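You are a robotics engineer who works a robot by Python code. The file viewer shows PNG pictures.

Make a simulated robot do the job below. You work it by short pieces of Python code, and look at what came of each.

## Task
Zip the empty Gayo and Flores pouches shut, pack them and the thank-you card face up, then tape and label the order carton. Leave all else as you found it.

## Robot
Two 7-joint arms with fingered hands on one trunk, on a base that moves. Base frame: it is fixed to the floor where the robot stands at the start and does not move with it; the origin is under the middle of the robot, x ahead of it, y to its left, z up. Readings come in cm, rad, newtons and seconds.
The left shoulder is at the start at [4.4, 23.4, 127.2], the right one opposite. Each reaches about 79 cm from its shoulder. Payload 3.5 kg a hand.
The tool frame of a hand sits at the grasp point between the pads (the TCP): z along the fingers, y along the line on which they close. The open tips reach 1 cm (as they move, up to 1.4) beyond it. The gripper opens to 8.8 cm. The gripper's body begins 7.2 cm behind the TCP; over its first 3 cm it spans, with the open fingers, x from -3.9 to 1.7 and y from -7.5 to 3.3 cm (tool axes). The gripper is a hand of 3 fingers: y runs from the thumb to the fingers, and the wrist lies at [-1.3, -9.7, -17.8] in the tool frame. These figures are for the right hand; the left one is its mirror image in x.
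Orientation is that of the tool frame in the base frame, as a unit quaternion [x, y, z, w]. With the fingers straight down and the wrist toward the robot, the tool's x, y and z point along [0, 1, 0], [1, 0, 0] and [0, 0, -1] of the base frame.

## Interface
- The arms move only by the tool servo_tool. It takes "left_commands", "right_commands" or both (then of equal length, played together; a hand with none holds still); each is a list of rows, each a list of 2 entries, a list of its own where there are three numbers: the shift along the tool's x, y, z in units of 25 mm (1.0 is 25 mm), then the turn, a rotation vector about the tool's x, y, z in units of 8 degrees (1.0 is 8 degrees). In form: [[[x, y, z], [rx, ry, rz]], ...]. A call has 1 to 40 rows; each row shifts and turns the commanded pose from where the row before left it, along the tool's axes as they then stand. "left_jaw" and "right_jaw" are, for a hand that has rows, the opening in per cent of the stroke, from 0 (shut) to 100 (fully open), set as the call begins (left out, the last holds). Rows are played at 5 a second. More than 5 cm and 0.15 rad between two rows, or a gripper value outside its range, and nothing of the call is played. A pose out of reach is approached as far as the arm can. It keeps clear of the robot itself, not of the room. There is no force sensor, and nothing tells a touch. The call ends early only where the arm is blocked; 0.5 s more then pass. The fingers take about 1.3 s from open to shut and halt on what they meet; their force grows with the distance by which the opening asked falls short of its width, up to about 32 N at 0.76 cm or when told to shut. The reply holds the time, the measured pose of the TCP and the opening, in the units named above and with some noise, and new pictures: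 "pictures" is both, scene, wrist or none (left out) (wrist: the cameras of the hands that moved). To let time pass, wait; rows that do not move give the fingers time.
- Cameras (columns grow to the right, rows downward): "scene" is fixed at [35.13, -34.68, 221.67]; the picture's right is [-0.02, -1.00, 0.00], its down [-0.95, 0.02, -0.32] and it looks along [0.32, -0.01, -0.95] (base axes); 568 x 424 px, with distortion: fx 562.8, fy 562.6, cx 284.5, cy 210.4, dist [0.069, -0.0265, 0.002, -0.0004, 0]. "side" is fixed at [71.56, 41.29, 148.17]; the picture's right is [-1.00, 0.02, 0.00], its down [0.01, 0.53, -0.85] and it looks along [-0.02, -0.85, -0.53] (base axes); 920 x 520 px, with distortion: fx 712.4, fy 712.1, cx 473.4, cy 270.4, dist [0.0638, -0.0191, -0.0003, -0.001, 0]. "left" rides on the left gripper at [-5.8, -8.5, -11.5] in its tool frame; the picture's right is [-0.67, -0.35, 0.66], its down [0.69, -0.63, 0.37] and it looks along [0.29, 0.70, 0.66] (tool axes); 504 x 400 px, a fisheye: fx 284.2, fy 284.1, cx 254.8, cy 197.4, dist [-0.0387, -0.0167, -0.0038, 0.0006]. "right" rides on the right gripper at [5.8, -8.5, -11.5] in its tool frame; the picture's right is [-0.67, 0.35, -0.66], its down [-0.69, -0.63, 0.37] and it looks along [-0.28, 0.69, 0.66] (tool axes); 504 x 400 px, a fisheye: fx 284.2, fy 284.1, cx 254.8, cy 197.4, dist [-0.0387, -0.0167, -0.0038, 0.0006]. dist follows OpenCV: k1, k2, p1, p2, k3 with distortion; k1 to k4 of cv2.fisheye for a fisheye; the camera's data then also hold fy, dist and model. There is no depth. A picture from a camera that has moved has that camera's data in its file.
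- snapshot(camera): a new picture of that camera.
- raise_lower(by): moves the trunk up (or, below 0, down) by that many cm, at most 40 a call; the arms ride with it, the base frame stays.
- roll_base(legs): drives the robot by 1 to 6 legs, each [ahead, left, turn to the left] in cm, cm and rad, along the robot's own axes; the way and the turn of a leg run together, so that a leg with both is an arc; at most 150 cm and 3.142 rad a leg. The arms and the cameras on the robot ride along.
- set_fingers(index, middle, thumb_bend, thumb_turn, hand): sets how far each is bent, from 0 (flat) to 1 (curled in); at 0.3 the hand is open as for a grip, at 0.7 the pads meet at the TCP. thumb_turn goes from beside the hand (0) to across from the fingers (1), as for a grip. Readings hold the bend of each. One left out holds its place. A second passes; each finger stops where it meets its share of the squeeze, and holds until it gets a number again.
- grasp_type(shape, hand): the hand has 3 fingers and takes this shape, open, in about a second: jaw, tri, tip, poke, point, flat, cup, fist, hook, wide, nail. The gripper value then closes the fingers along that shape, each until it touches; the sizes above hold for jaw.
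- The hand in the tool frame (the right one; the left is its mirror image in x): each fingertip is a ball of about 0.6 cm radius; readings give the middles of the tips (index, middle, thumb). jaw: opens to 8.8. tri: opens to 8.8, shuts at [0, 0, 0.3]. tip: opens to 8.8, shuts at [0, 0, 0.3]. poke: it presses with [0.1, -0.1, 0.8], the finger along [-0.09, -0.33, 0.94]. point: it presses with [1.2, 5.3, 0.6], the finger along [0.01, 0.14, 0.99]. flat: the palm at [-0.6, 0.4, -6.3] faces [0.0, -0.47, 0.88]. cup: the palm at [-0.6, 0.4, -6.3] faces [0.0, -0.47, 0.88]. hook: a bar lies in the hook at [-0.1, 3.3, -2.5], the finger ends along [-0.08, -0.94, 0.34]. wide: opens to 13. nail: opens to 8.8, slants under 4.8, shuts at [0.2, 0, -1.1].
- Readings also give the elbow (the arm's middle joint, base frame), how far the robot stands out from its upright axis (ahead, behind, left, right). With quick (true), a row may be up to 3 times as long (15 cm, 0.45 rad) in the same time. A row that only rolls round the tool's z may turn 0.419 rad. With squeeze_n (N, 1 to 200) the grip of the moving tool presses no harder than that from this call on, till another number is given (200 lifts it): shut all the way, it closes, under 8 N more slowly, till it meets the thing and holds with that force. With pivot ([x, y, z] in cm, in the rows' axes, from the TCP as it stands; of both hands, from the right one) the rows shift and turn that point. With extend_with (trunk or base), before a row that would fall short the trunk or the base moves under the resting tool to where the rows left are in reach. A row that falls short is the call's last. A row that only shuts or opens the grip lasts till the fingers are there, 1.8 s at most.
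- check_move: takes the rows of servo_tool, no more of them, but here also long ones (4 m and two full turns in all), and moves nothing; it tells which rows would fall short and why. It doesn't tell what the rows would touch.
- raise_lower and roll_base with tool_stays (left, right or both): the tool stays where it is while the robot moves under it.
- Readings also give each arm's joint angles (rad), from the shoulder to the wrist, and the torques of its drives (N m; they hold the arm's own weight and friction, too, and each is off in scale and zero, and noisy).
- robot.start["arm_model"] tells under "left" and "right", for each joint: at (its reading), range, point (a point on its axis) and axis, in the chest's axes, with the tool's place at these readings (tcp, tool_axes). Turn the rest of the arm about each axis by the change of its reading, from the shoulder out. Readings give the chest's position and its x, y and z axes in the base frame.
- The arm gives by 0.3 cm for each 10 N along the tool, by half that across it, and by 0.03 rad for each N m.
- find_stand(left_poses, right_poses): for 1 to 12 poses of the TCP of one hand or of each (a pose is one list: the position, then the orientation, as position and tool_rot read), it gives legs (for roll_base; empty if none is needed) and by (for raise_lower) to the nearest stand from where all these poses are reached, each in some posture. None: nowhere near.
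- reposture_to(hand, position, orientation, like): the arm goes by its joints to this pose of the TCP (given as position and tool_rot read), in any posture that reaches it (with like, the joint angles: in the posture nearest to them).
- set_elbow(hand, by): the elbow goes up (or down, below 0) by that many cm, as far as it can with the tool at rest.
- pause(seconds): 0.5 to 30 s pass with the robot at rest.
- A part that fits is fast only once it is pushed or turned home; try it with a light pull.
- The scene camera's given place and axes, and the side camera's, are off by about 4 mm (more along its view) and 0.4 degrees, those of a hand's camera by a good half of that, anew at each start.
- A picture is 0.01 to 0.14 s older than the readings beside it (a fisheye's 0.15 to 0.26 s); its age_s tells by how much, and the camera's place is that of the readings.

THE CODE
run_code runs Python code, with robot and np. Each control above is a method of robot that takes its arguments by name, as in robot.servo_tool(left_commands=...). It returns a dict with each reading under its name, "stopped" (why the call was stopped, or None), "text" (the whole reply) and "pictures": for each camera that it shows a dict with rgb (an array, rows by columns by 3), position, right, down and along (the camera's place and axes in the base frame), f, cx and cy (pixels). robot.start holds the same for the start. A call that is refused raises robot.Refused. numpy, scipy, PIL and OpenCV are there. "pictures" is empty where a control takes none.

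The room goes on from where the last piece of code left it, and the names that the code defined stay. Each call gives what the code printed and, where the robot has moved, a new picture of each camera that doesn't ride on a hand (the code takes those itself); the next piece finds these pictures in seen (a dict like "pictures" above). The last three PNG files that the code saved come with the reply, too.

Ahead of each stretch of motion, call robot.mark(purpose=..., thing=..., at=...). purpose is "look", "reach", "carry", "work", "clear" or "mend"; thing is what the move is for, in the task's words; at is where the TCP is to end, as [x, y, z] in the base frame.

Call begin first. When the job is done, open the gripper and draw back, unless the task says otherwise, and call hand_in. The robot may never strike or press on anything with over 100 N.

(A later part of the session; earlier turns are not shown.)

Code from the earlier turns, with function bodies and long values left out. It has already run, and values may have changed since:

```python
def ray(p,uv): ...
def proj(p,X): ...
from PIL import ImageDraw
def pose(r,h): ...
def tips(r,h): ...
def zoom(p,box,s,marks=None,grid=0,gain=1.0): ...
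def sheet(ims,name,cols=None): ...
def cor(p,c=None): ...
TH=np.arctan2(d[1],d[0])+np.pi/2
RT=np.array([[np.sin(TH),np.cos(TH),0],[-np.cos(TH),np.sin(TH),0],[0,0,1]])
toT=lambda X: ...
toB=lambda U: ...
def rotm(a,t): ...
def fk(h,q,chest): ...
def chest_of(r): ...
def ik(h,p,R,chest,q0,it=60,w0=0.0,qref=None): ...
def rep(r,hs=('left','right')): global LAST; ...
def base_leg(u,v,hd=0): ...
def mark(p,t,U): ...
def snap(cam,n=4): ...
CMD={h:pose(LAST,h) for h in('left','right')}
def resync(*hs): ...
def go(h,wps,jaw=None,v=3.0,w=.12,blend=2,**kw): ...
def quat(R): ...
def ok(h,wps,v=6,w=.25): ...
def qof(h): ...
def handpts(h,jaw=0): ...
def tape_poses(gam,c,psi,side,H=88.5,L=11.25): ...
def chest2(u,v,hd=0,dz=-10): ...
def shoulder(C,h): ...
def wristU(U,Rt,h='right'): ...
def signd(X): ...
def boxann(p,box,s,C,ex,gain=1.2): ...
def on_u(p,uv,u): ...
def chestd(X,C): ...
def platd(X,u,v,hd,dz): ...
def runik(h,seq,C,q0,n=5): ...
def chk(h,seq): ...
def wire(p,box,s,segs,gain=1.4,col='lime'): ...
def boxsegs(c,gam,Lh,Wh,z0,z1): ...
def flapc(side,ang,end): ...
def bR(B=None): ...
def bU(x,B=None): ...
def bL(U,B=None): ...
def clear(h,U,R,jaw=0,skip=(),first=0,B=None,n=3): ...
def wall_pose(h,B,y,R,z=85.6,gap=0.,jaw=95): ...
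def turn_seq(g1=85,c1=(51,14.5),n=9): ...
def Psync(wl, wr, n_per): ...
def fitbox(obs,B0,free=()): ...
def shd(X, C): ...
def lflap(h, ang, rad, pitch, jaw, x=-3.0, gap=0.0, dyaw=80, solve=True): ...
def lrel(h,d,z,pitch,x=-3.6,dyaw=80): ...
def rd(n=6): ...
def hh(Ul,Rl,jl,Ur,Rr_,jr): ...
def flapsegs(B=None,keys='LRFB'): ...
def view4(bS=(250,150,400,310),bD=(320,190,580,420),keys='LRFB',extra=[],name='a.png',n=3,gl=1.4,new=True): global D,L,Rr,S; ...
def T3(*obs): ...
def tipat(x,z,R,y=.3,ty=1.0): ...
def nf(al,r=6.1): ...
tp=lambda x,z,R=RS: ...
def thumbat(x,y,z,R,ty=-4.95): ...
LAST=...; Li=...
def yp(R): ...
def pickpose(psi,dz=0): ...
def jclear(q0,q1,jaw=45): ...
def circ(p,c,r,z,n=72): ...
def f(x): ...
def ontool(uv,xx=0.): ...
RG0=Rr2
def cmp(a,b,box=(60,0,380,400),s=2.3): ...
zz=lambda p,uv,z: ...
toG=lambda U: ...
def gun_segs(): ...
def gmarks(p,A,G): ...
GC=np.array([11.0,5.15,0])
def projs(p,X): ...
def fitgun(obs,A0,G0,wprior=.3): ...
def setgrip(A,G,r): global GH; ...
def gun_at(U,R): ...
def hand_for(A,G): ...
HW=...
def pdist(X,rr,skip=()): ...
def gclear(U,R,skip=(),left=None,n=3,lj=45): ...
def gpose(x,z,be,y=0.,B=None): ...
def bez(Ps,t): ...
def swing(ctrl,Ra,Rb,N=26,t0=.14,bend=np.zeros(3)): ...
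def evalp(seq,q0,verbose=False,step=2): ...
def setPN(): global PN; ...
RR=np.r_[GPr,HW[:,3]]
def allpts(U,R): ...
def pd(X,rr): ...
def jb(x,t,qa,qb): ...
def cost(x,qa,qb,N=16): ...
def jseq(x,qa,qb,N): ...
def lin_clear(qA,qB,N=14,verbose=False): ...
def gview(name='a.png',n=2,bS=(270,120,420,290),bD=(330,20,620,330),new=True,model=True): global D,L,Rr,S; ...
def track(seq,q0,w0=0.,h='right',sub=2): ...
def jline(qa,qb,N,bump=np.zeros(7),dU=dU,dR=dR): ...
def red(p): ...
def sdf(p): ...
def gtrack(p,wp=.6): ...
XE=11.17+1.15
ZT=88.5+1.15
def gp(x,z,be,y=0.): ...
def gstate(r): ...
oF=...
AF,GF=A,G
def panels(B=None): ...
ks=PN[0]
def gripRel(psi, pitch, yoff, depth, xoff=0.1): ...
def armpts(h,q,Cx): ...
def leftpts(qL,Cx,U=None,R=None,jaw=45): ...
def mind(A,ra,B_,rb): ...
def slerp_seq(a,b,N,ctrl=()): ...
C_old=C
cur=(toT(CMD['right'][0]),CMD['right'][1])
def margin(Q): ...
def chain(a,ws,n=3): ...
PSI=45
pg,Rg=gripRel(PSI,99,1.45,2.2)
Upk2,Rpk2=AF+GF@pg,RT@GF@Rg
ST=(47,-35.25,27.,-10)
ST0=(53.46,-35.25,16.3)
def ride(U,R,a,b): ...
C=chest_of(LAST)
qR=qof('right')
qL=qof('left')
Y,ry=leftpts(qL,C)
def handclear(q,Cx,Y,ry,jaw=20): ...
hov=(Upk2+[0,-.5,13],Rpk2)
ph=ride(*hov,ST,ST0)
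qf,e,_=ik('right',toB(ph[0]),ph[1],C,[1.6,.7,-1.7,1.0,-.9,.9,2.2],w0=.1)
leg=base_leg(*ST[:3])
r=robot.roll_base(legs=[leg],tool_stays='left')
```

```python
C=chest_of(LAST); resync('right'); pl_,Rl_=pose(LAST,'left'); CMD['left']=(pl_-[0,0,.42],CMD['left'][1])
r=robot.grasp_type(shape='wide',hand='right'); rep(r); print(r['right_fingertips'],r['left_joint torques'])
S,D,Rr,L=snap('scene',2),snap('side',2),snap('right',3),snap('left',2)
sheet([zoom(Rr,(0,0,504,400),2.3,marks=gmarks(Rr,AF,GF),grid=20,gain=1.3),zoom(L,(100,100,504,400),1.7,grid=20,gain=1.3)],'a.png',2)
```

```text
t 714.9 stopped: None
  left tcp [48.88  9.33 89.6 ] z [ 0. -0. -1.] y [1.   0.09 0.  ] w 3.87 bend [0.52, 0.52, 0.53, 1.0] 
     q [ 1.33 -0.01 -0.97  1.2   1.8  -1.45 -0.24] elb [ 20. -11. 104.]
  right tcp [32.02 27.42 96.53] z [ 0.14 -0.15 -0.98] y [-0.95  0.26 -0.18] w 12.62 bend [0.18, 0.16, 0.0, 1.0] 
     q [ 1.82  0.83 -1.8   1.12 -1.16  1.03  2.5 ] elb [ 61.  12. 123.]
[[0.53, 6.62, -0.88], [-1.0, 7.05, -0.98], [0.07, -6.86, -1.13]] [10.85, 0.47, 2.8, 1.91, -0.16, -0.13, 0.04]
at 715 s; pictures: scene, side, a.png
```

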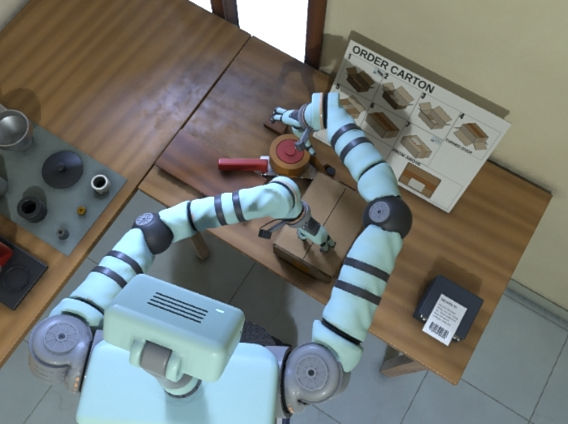

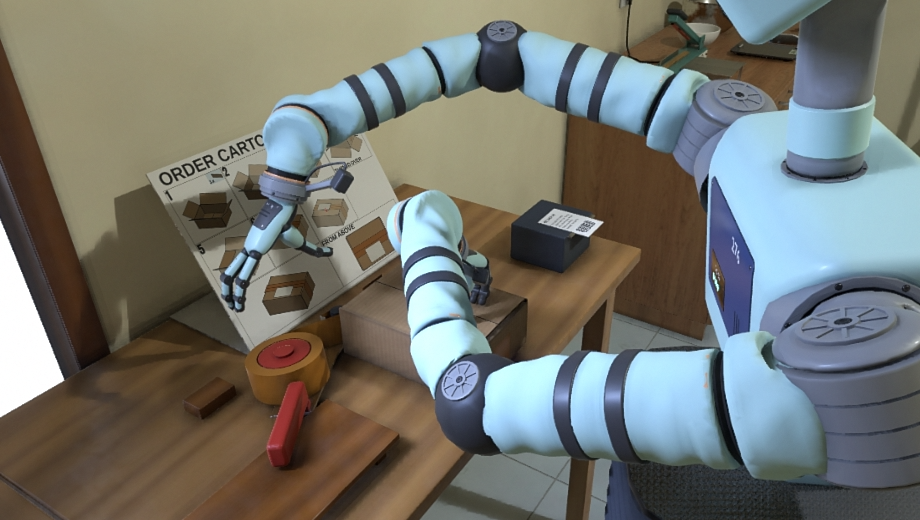

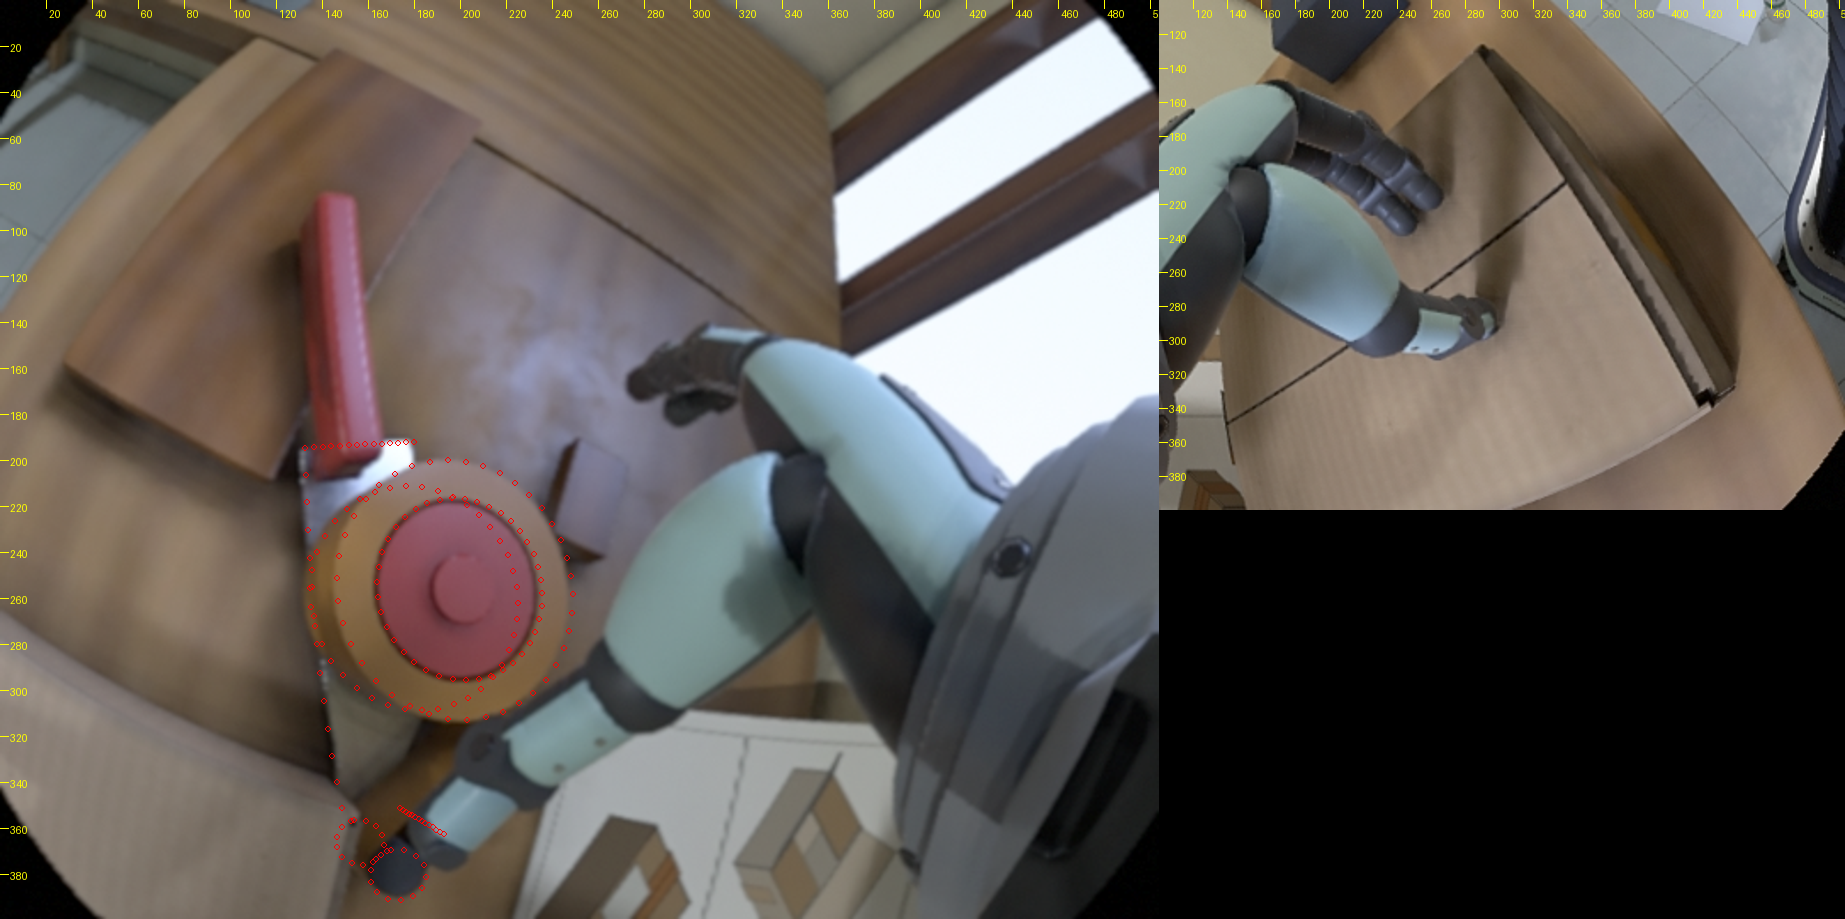

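```python
CMD['left']=(pose(LAST,'left')[0],CMD['left'][1]); resync('right'); RH2=Rr
oR=[(Rr,u,'hub',1.2) for u in((162.7,255),(233.8,260),(196,216.5),(201,296))]+[(Rr,u,'rim',1.2) for u in((248.2,260),(194,199),(200,314),(144.5,255))]+[(Rr,(172.5,377.5),'rt'),(Rr,(130.5,194),'pc1'),(Rr,(179,190.3),'pc2')]
A,G,res,x=fitgun(oR+[o[:3]+(.6*(o[3] if len(o)>3 else 1),) for o in oF],AF,GF,.05); print(res,x,'centre',(A+G@GC).round(2),G[:,2].round(3)); AF2,GF2=A,G
pg,Rg=gripRel(PSI,99,1.3,2.25); Upk2,Rpk2=A+G@pg,RT@G@Rg; GH=(-pg@Rg,Rg.T); print(Upk2.round(2),yp(Rpk2))
print('open tips in the gun frame, radius and depth:',[(round(float(np.linalg.norm((pg+Rg@t_-GC)[:2])),2),round(float((pg+Rg@t_)[2]+2.35),2)) for t_ in np.array([[.5,6.9,-1.1],[-.95,6.9,-1.1],[0,-7,-1.15],[0,-5.7,-2.4],[0,-3.95,-4.0]])])
w=[(Upk2-5*G[:,2]+.2*G@Rg[:,1],Rpk2),(Upk2+.1*G@Rg[:,1],Rpk2,1.2)]
print(ok('right',w))
Y,ry=leftpts(qof('left'),C); w_,Q=track([x_[:2] for x_ in w],qof('right'),.03); a,ra=armpts('right',Q[-1],C); print(Q[-1].round(2),mind(a,ra,Y,ry))
Xo=Upk2+np.array([[0,-7,-1.15],[0,-5.7,-2.4]])@(RT.T@Rpk2).T; print('thumb',Xo.round(1),dict(zip(ks,pd(Xo,np.array([.7,.8])).round(1))))
```

```text
[ 0.5  0.7  0.2 -0.4 -0.5 -0.7 -1.6 -0.4 -0.1  2.   1.3  0.2 -0.4 -0.2  0.1 -0.2 -0.3  0.2  0.  -0.7 -0.3  0.2  0.2  0.8  0.   0.1 -0.3 -0.3  0.8  0.4 -0.2  0.2 -0.5  0.  -0.2 -0.1 -0.6 -0.1  0.
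 -0.2  0.5 -0.   0.4  0.5  1.2 -1.3] [-0.03 -0.11 -0.05 -0.09  0.4   0.15] centre [30.27 28.11 83.31] [-0.04 -0.12 -0.99]
[31.5  27.68 83.4 ] (np.float64(74.6), np.float64(98.5))
open tips in the gun frame, radius and depth: [(5.72, 2.24), (5.75, 2.24), (8.03, 0.02), (6.56, -1.01), (4.58, -2.32)]
(True, [2, 3], 'every row is in reach')
[ 1.52  0.66 -1.72  0.88 -1.12  0.88  2.34] (4.6, (9, 28))
thumb [[38.1 26.1 85.6]
 [36.7 26.7 86.6]] {'wL': np.float64(21.2), 'wR': np.float64(1.7), 'wF': np.float64(17.4), 'wB': np.float64(1.7), 'fL': np.float64(13.7), 'fR': np.float64(2.8), 'fF': np.float64(9.9), 'fB': np.float64(2.8), 'sign': np.float64(12.3), 'table': np.float64(5.0), 'disp': np.float64(40.2), 'dispL': np.float64(40.2), 'shelf': np.float64(10.7), 'wall': np.float64(29.5)}
at 715 s; pictures: scene, side
```

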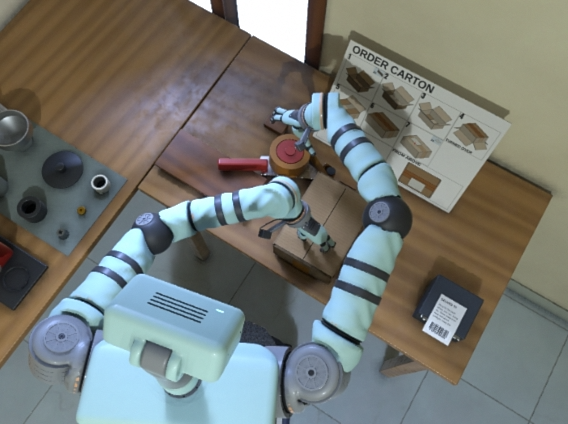

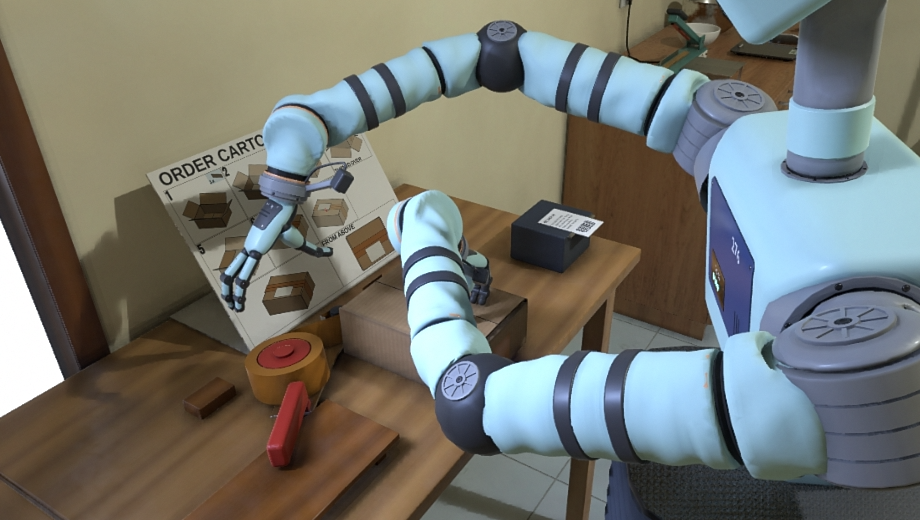

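```python
def ontool2(h,cam,uv,xx=0.):
    p,R=pose(LAST,h); c=cor(cam); ol=(np.array(c['position'])-p)@R; dl=np.array(ray(c,uv)).ravel()[-3:]@R; return (ol+(xx-ol[0])/dl[0]*dl).round(2)
for nm,uv in dict(mp=(232,291),ip=(283,325),tip=(305,319)).items(): print('jaw100',nm,ontool2('left',L,uv))
for nm,uv in dict(mp=(268,301),ip=(216,337),tip=(190,343)).items(): print('last grip',nm,ontool2('right',Rr,uv))
for nm,uv in dict(mp=(275,301),ip=(218,332),tip=(190,365)).items(): print('wide',nm,ontool2('right',Rr,uv))
def tproj(h,cam,X):
    p,R=pose(LAST,h); return np.array([proj(cor(cam),p+R@np.array(x_,float)) for x_ in X])
grid=[(0,y,z) for y in range(-7,-1) for z in range(-5,2)]
ims=[zoom(Li,(180,230,340,370),6,marks=tproj('left',L,grid),grid=20,gain=1.3),zoom(RG0,(160,250,320,390),6,marks=tproj('right',Rr,grid),grid=20,gain=1.5)]
for im,cam,h,b in((ims[0],L,'left',(180,230)),(ims[1],Rr,'right',(160,250))):
    d=ImageDraw.Draw(im)
    for g,uv in zip(grid,tproj(h,cam,grid)): d.text(((uv[0]-b[0]+.5)*6+3,(uv[1]-b[1]+.5)*6),'%d,%d'%g[1:],fill='white')
sheet(ims,'b.png',2)
```

```text
jaw100 mp [ 0.   -3.39 -3.67]
jaw100 ip [ 0.   -4.89 -1.23]
jaw100 tip [ 0.   -4.49  0.95]
last grip mp [ 0.   -3.86 -3.77]
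last grip ip [ 0.   -5.49 -1.41]
last grip tip [ 0.   -5.92  0.5 ]
wide mp [ 0.   -3.91 -4.18]
wide ip [ 0.   -5.23 -1.38]
wide tip [ 0.   -7.05 -0.5 ]
at 715 s; pictures: b.png
```

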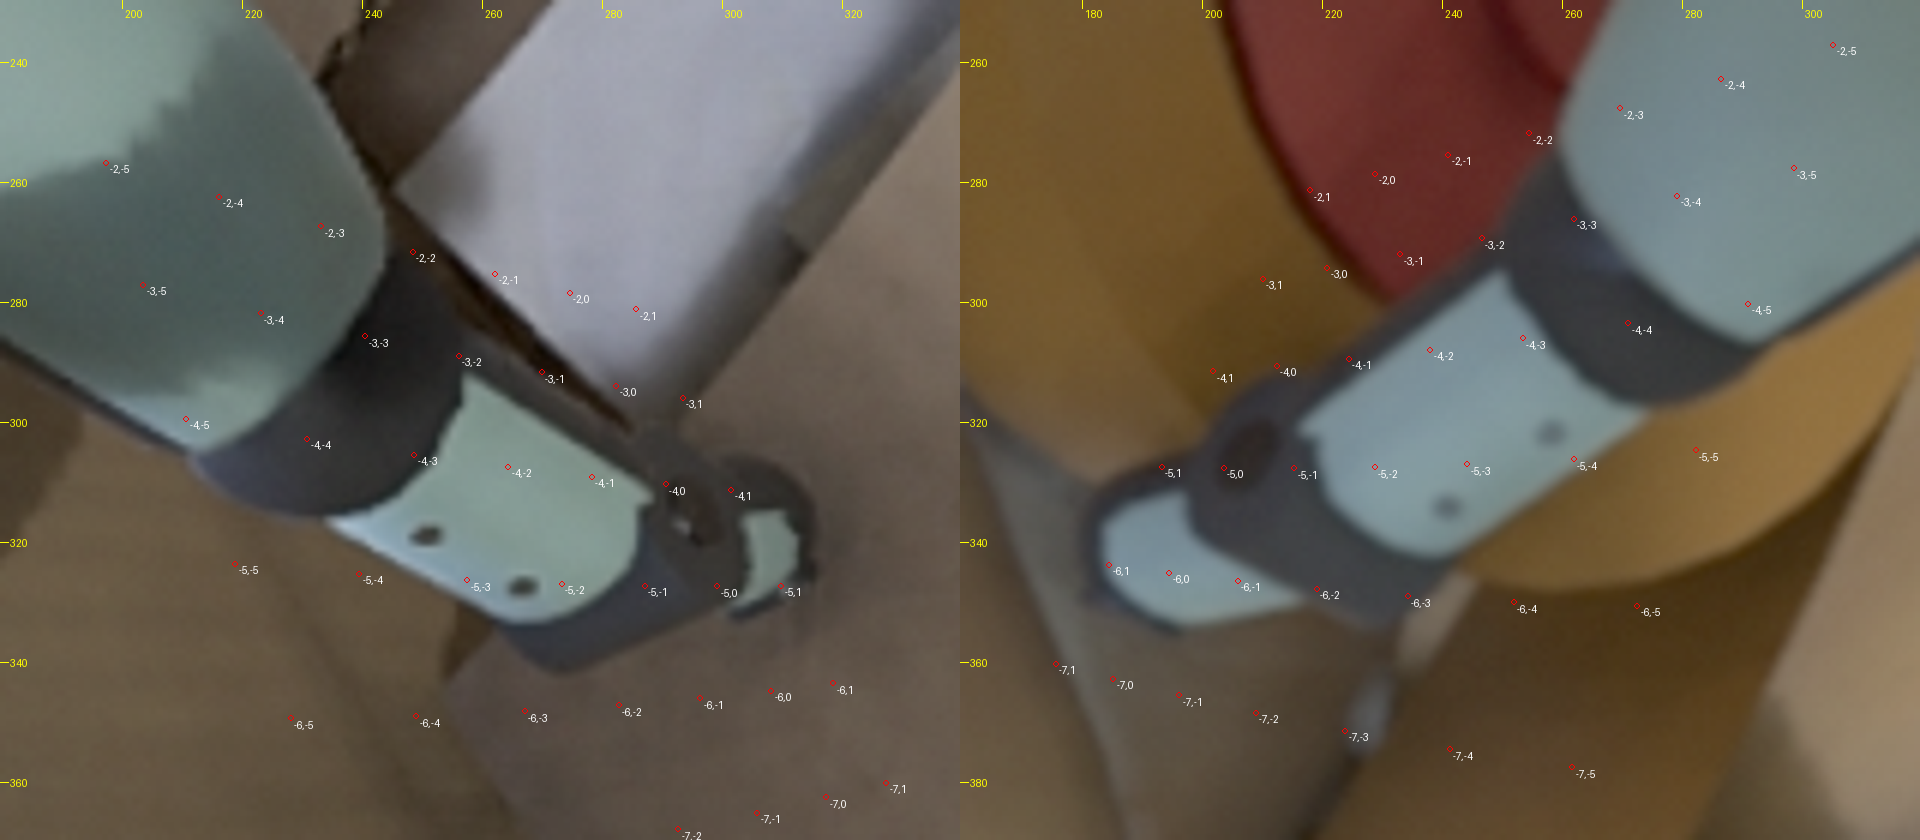

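```python
pg,Rg=gripRel(PSI,97,.8,2.05,xoff=.15); Upk2,Rpk2=AF2+GF2@pg,RT@GF2@Rg; yv=GF2@Rg[:,1]
w=[(Upk2-5*GF2[:,2]+.15*yv,Rpk2),(Upk2,Rpk2,1.2)]
mark('mend','tape gun',Upk2)
r=go('right',w,v=2.2,blend=1); print(r['right_fingertips'])
Rr=snap('right',2); D=snap('side',2); RP2=Rr
T_=np.array([toT(x_) for x_ in tips(r,'right')]); g=(T_-AF2)@GF2-GC; print('tips radius',np.linalg.norm(g[:,:2],axis=1).round(2),'depth',(g[:,2]+2.35).round(2))
sheet([zoom(Rr,(60,0,400,400),2.3,marks=gmarks(Rr,AF2,GF2)[::2],grid=20,gain=1.3),zoom(D,(220,270,380,420),6,grid=10,gain=1.3)],'a.png',2)
```

```text
t 717.4 stopped: None
  right tcp [30.88 27.68 83.57] z [ 0.08 -0.15 -0.99] y [-0.96  0.25 -0.12] w 12.95 bend [0.13, 0.15, 0.0, 1.0] 
     q [ 1.54  0.69 -1.73  0.94 -1.11  0.82  2.39] elb [ 60.  12. 114.]
   off right [-0.13 -0.12 -0.04] [ 0.03 -0.24 -0.21]
[[0.48, 7.04, -1.24], [-0.97, 7.14, -1.1], [-0.01, -7.15, -1.34]]
tips radius [6.48 6.55 7.64] depth [ 1.76  1.91 -0.11]
at 718 s; pictures: scene, side, a.png
```

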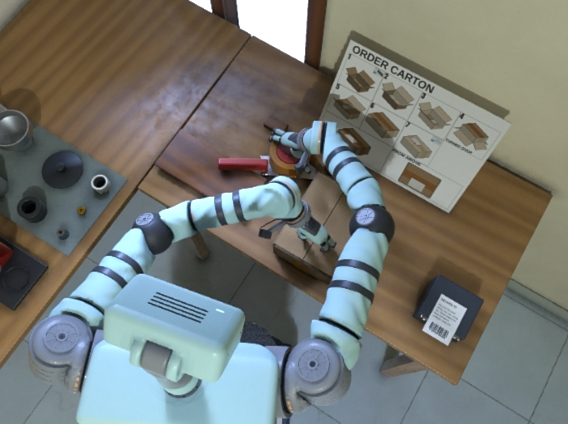

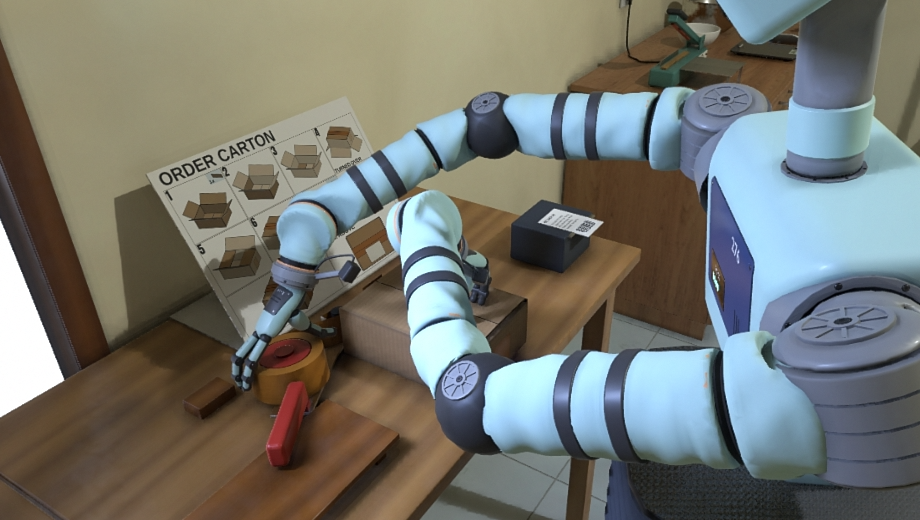

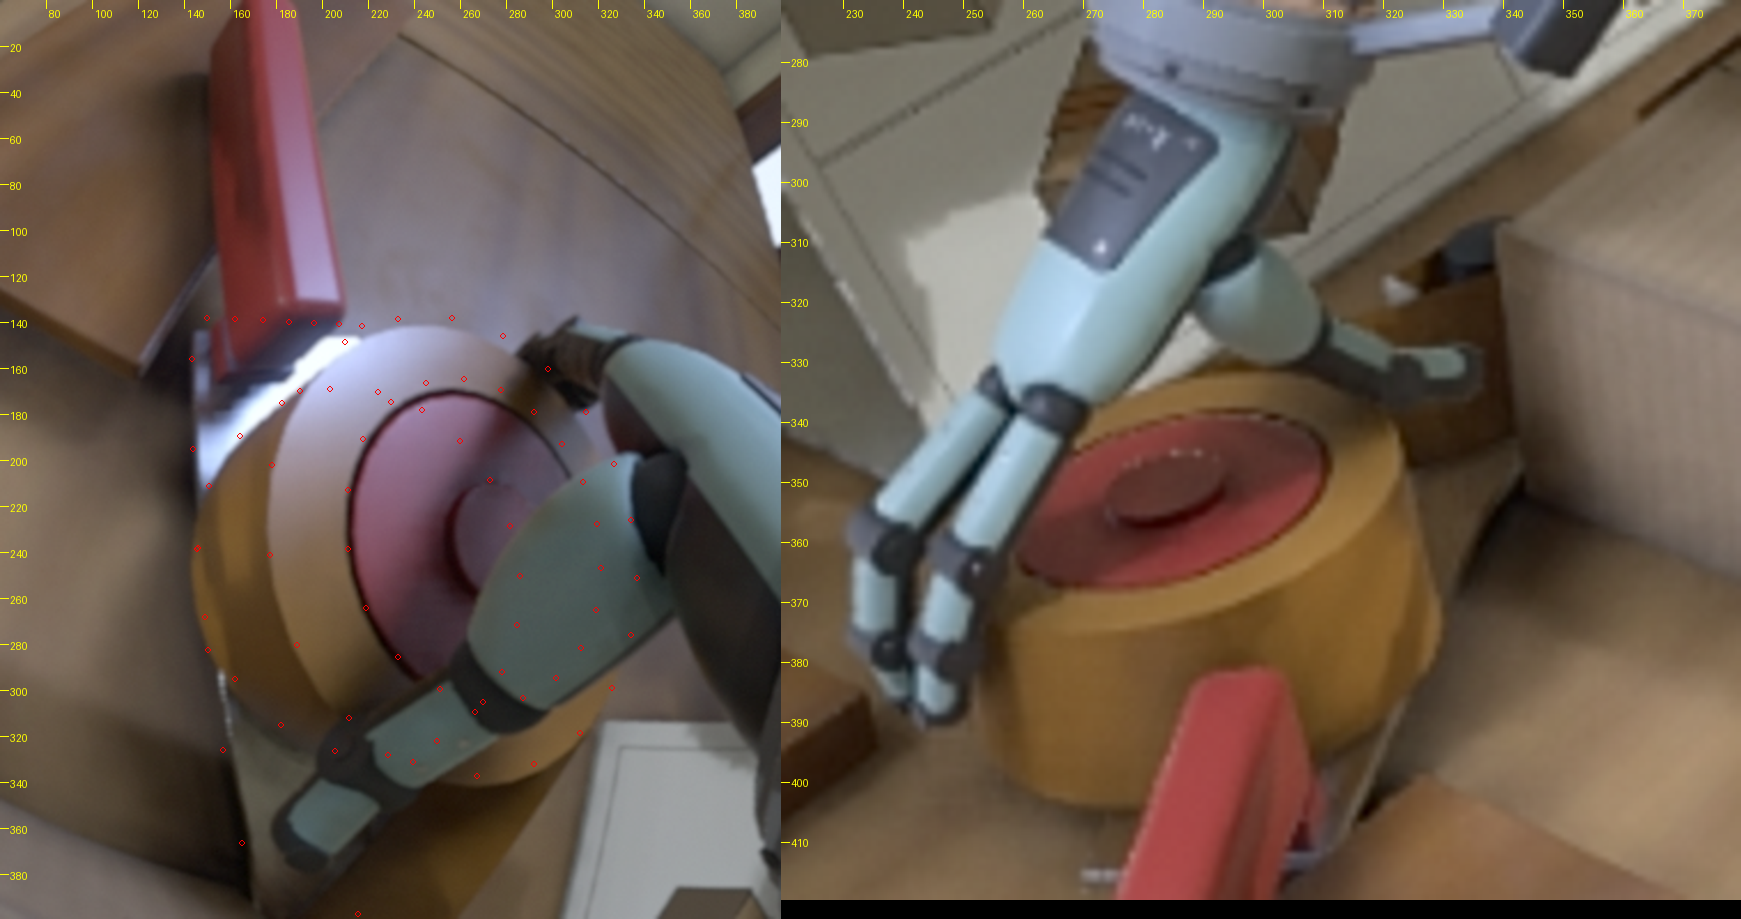

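```python
Upk2=Upk2-.8*yv
r=go('right',[(Upk2,Rpk2)],v=.4,blend=1,quiet=True)
r=robot.set_fingers(thumb_bend=.6,hand='right'); rep(r,('right',)); print(r['right_fingertips'])
r=robot.pause(seconds=.6); rep(r,('right',)); print(r['right_fingertips'],r['right_joint torques'])
Rr=snap('right',2); D=snap('side',2)
sheet([zoom(Rr,(60,0,400,400),2.3,grid=20,gain=1.3),zoom(D,(220,270,380,420),6,grid=10,gain=1.3)],'b.png',2)
```

```text
t 720.3 stopped: None
  right tcp [31.89 27.6  84.26] z [ 0.1  -0.15 -0.98] y [-0.96  0.26 -0.14] w 10.87 bend [0.06, 0.11, 0.0, 1.0] 
     q [ 1.56  0.71 -1.74  0.97 -1.12  0.84  2.41] elb [ 60.  12. 114.]
[[0.55, 7.58, -1.63], [-0.95, 7.54, -1.41], [-1.19, -4.51, -0.01]]
t 721.0 stopped: None
  right tcp [31.88 27.61 84.25] z [ 0.1  -0.15 -0.98] y [-0.96  0.25 -0.13] w 10.82 bend [0.06, 0.11, 0.0, 1.0] 
     q [ 1.56  0.71 -1.74  0.98 -1.12  0.84  2.4 ] elb [ 60.  12. 114.]
[[0.55, 7.58, -1.63], [-0.95, 7.54, -1.41], [-1.26, -4.4, 0.06]] [11.05, 3.05, 2.61, -0.14, 0.14, -0.63, -0.12]
at 721 s; pictures: scene, side, b.png
```

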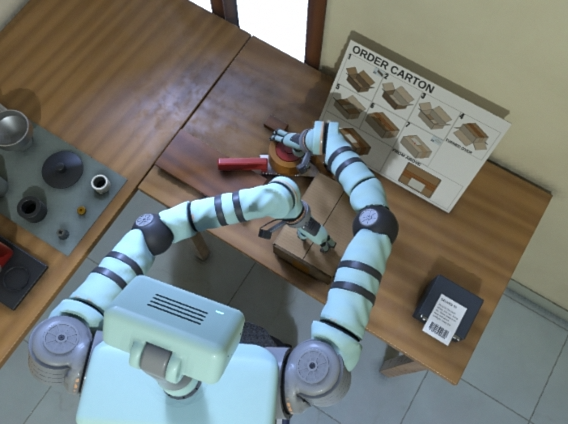

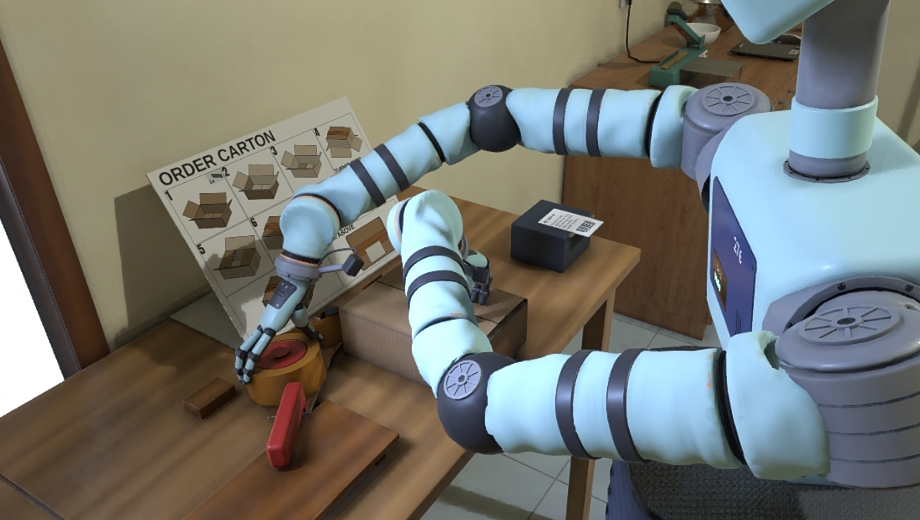

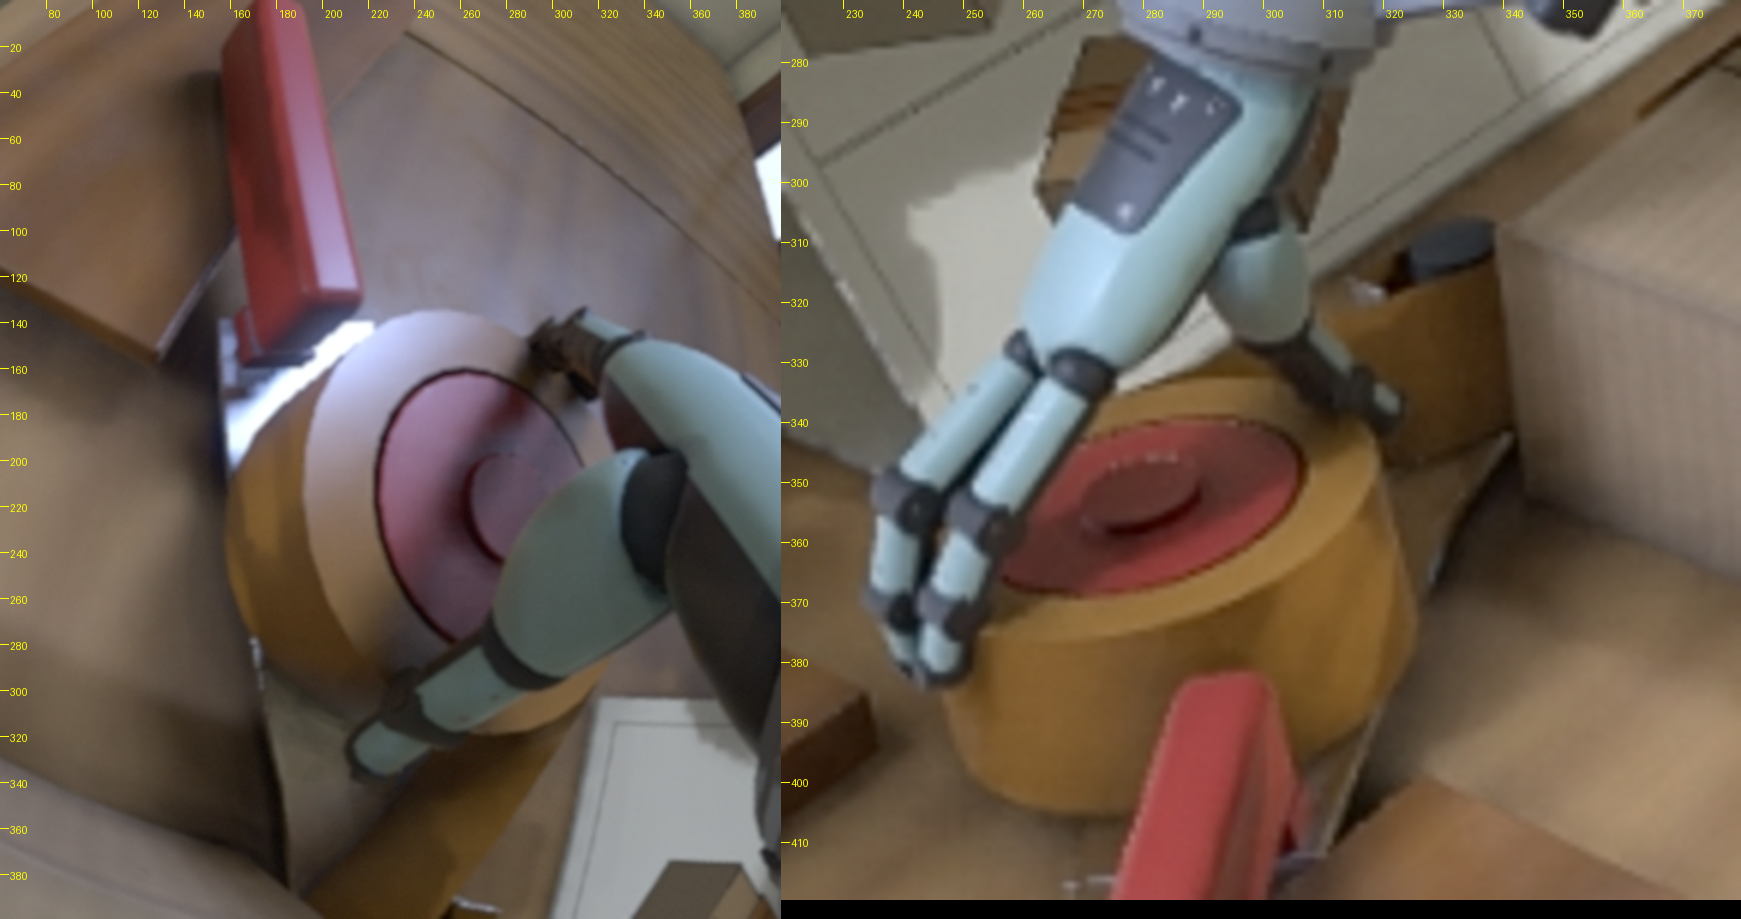

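```python
r=robot.set_fingers(thumb_bend=.3,hand='right'); rep(r,('right',)); print(r['right_fingertips'])
if r['right_bend'][2]<.2:
    r=go('right',[(Upk2-1.3*GF2[:,2],Rpk2)],v=.5,blend=1); print(r['right_fingertips'])
    r=robot.pause(seconds=.6); rep(r,('right',)); print(r['right_fingertips'])
Rr=snap('right',2); D=snap('side',2)
sheet([zoom(Rr,(60,0,400,400),2.3,grid=20,gain=1.3),zoom(D,(220,270,380,420),6,grid=10,gain=1.3)],'a.png',2)
```

```text
t 723.0 stopped: None
  right tcp [31.66 27.64 83.96] z [ 0.07 -0.15 -0.99] y [-0.96  0.25 -0.11] w 11.03 bend [0.15, 0.17, 0.16, 1.0] 
     q [ 1.54  0.72 -1.72  0.99 -1.11  0.81  2.4 ] elb [ 61.  12. 114.]
[[0.4, 6.9, -1.09], [-0.88, 6.78, -1.1], [-3.57, -5.03, -1.0]]
t 724.5 stopped: None
  right tcp [31.9  27.7  85.08] z [ 0.08 -0.15 -0.99] y [-0.96  0.25 -0.11] w 10.58 bend [0.18, 0.17, 0.0, 1.0] 
     q [ 1.56  0.74 -1.73  1.   -1.11  0.83  2.4 ] elb [ 61.  12. 115.]
   off right [ 0.06 -0.05  0.09] [-0.13 -0.02 -0.03]
[[0.46, 6.62, -0.9], [-0.88, 6.78, -1.1], [-4.37, -4.5, -1.63]]
t 725.1 stopped: None
  right tcp [31.9  27.7  85.08] z [ 0.08 -0.15 -0.99] y [-0.96  0.25 -0.11] w 10.59 bend [0.18, 0.17, 0.0, 1.0] 
     q [ 1.56  0.74 -1.73  1.   -1.11  0.83  2.4 ] elb [ 61.  12. 115.]
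[[0.46, 6.62, -0.9], [-0.88, 6.78, -1.1], [-4.37, -4.5, -1.63]]
at 725 s; pictures: scene, side, a.png
```

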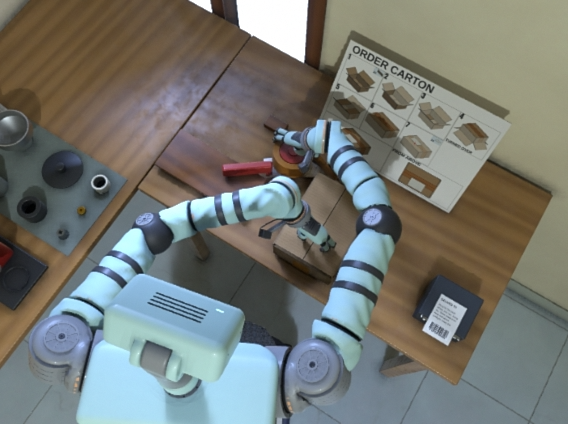

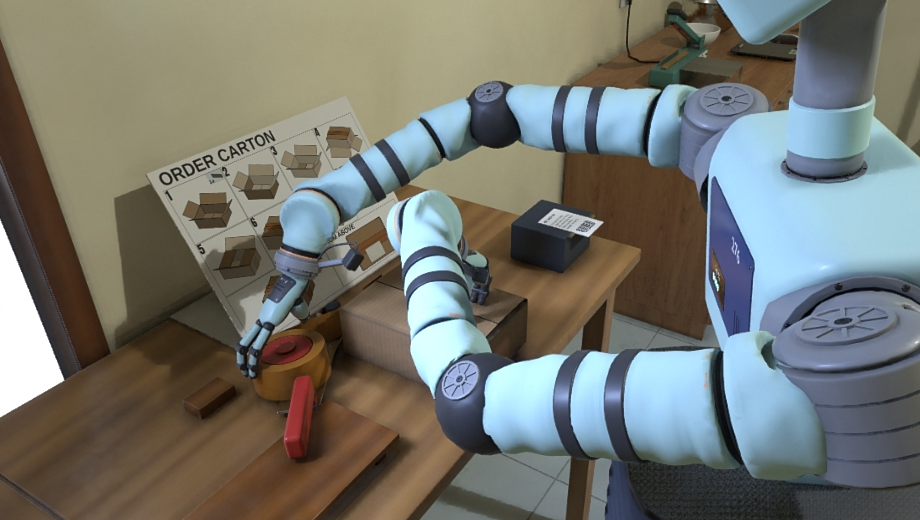

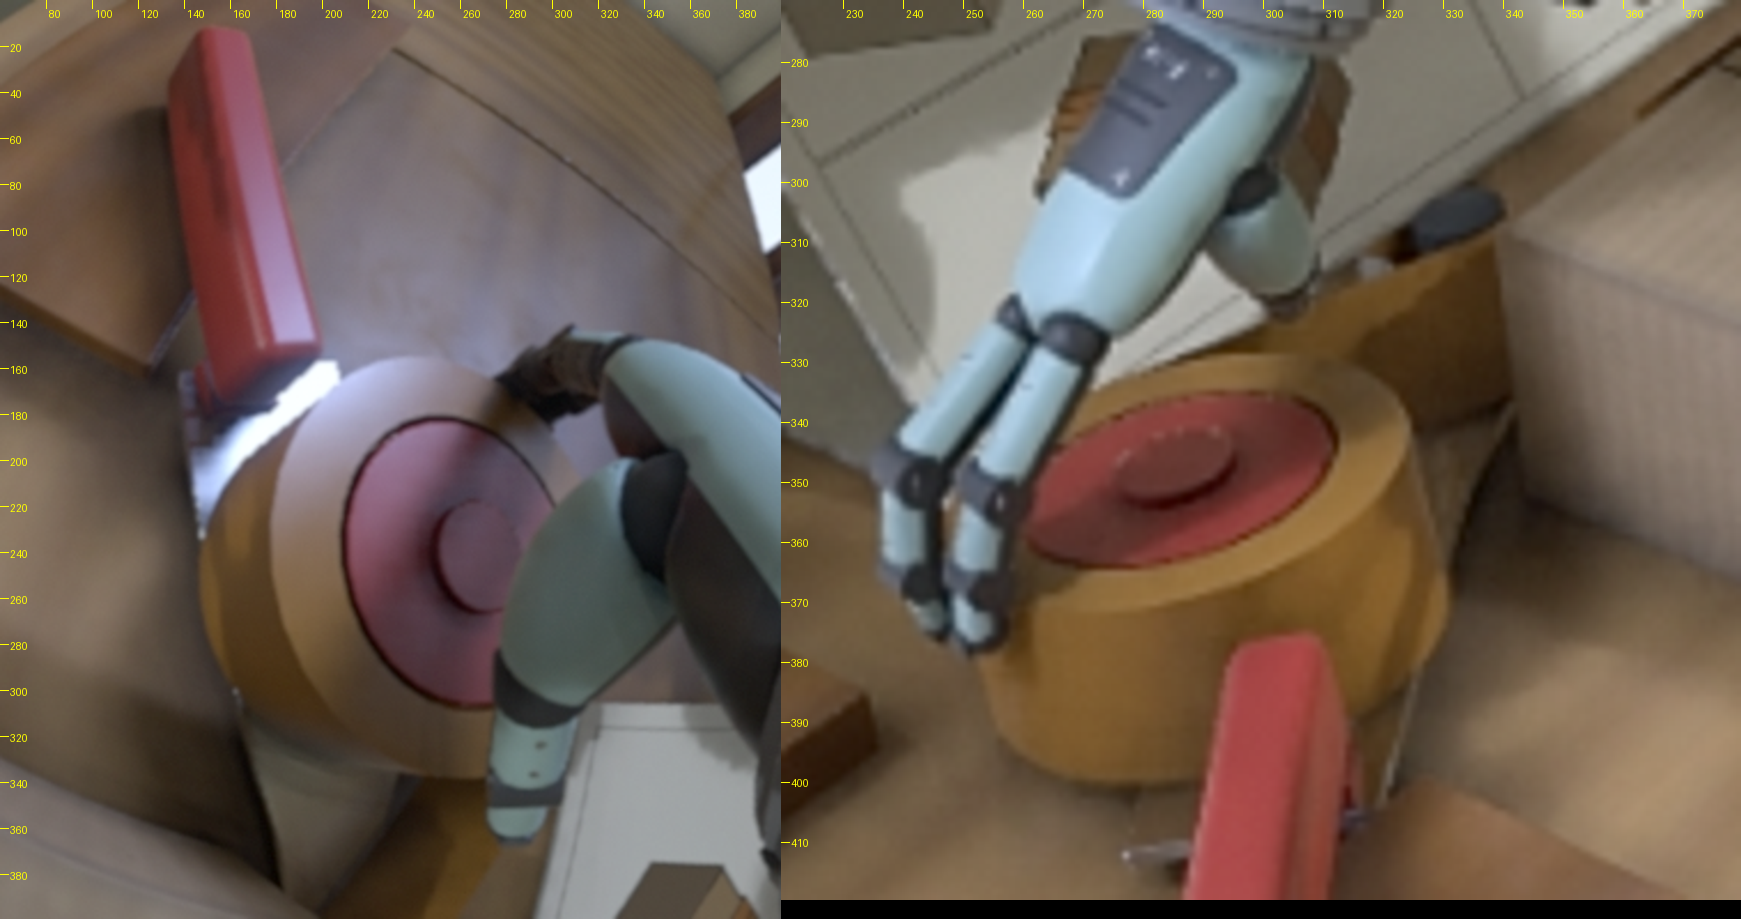

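```python
r=robot.grasp_type(shape='wide',hand='right'); rep(r,('right',)); print(r['right_fingertips'])
Rr=snap('right',3); D=snap('side',3); S=snap('scene',3)
sheet([zoom(Rr,(100,0,360,400),2.6,grid=10,gain=1.3),zoom(D,(230,290,350,470),6,grid=10,gain=1.3)],'b.png',2)
sheet([zoom(S,(205,115,345,195),9,grid=10,gain=1.3)],'c.png',2)
```

```text
t 726.0 stopped: None
  right tcp [31.88 27.7  85.07] z [ 0.08 -0.15 -0.99] y [-0.96  0.25 -0.11] w 12.94 bend [0.13, 0.15, 0.0, 1.0] 
     q [ 1.56  0.74 -1.73  1.   -1.11  0.83  2.4 ] elb [ 61.  12. 115.]
[[0.54, 6.98, -1.22], [-0.9, 7.15, -1.06], [-0.14, -7.2, -1.35]]
at 727 s; pictures: scene, side, b.png, c.png
```

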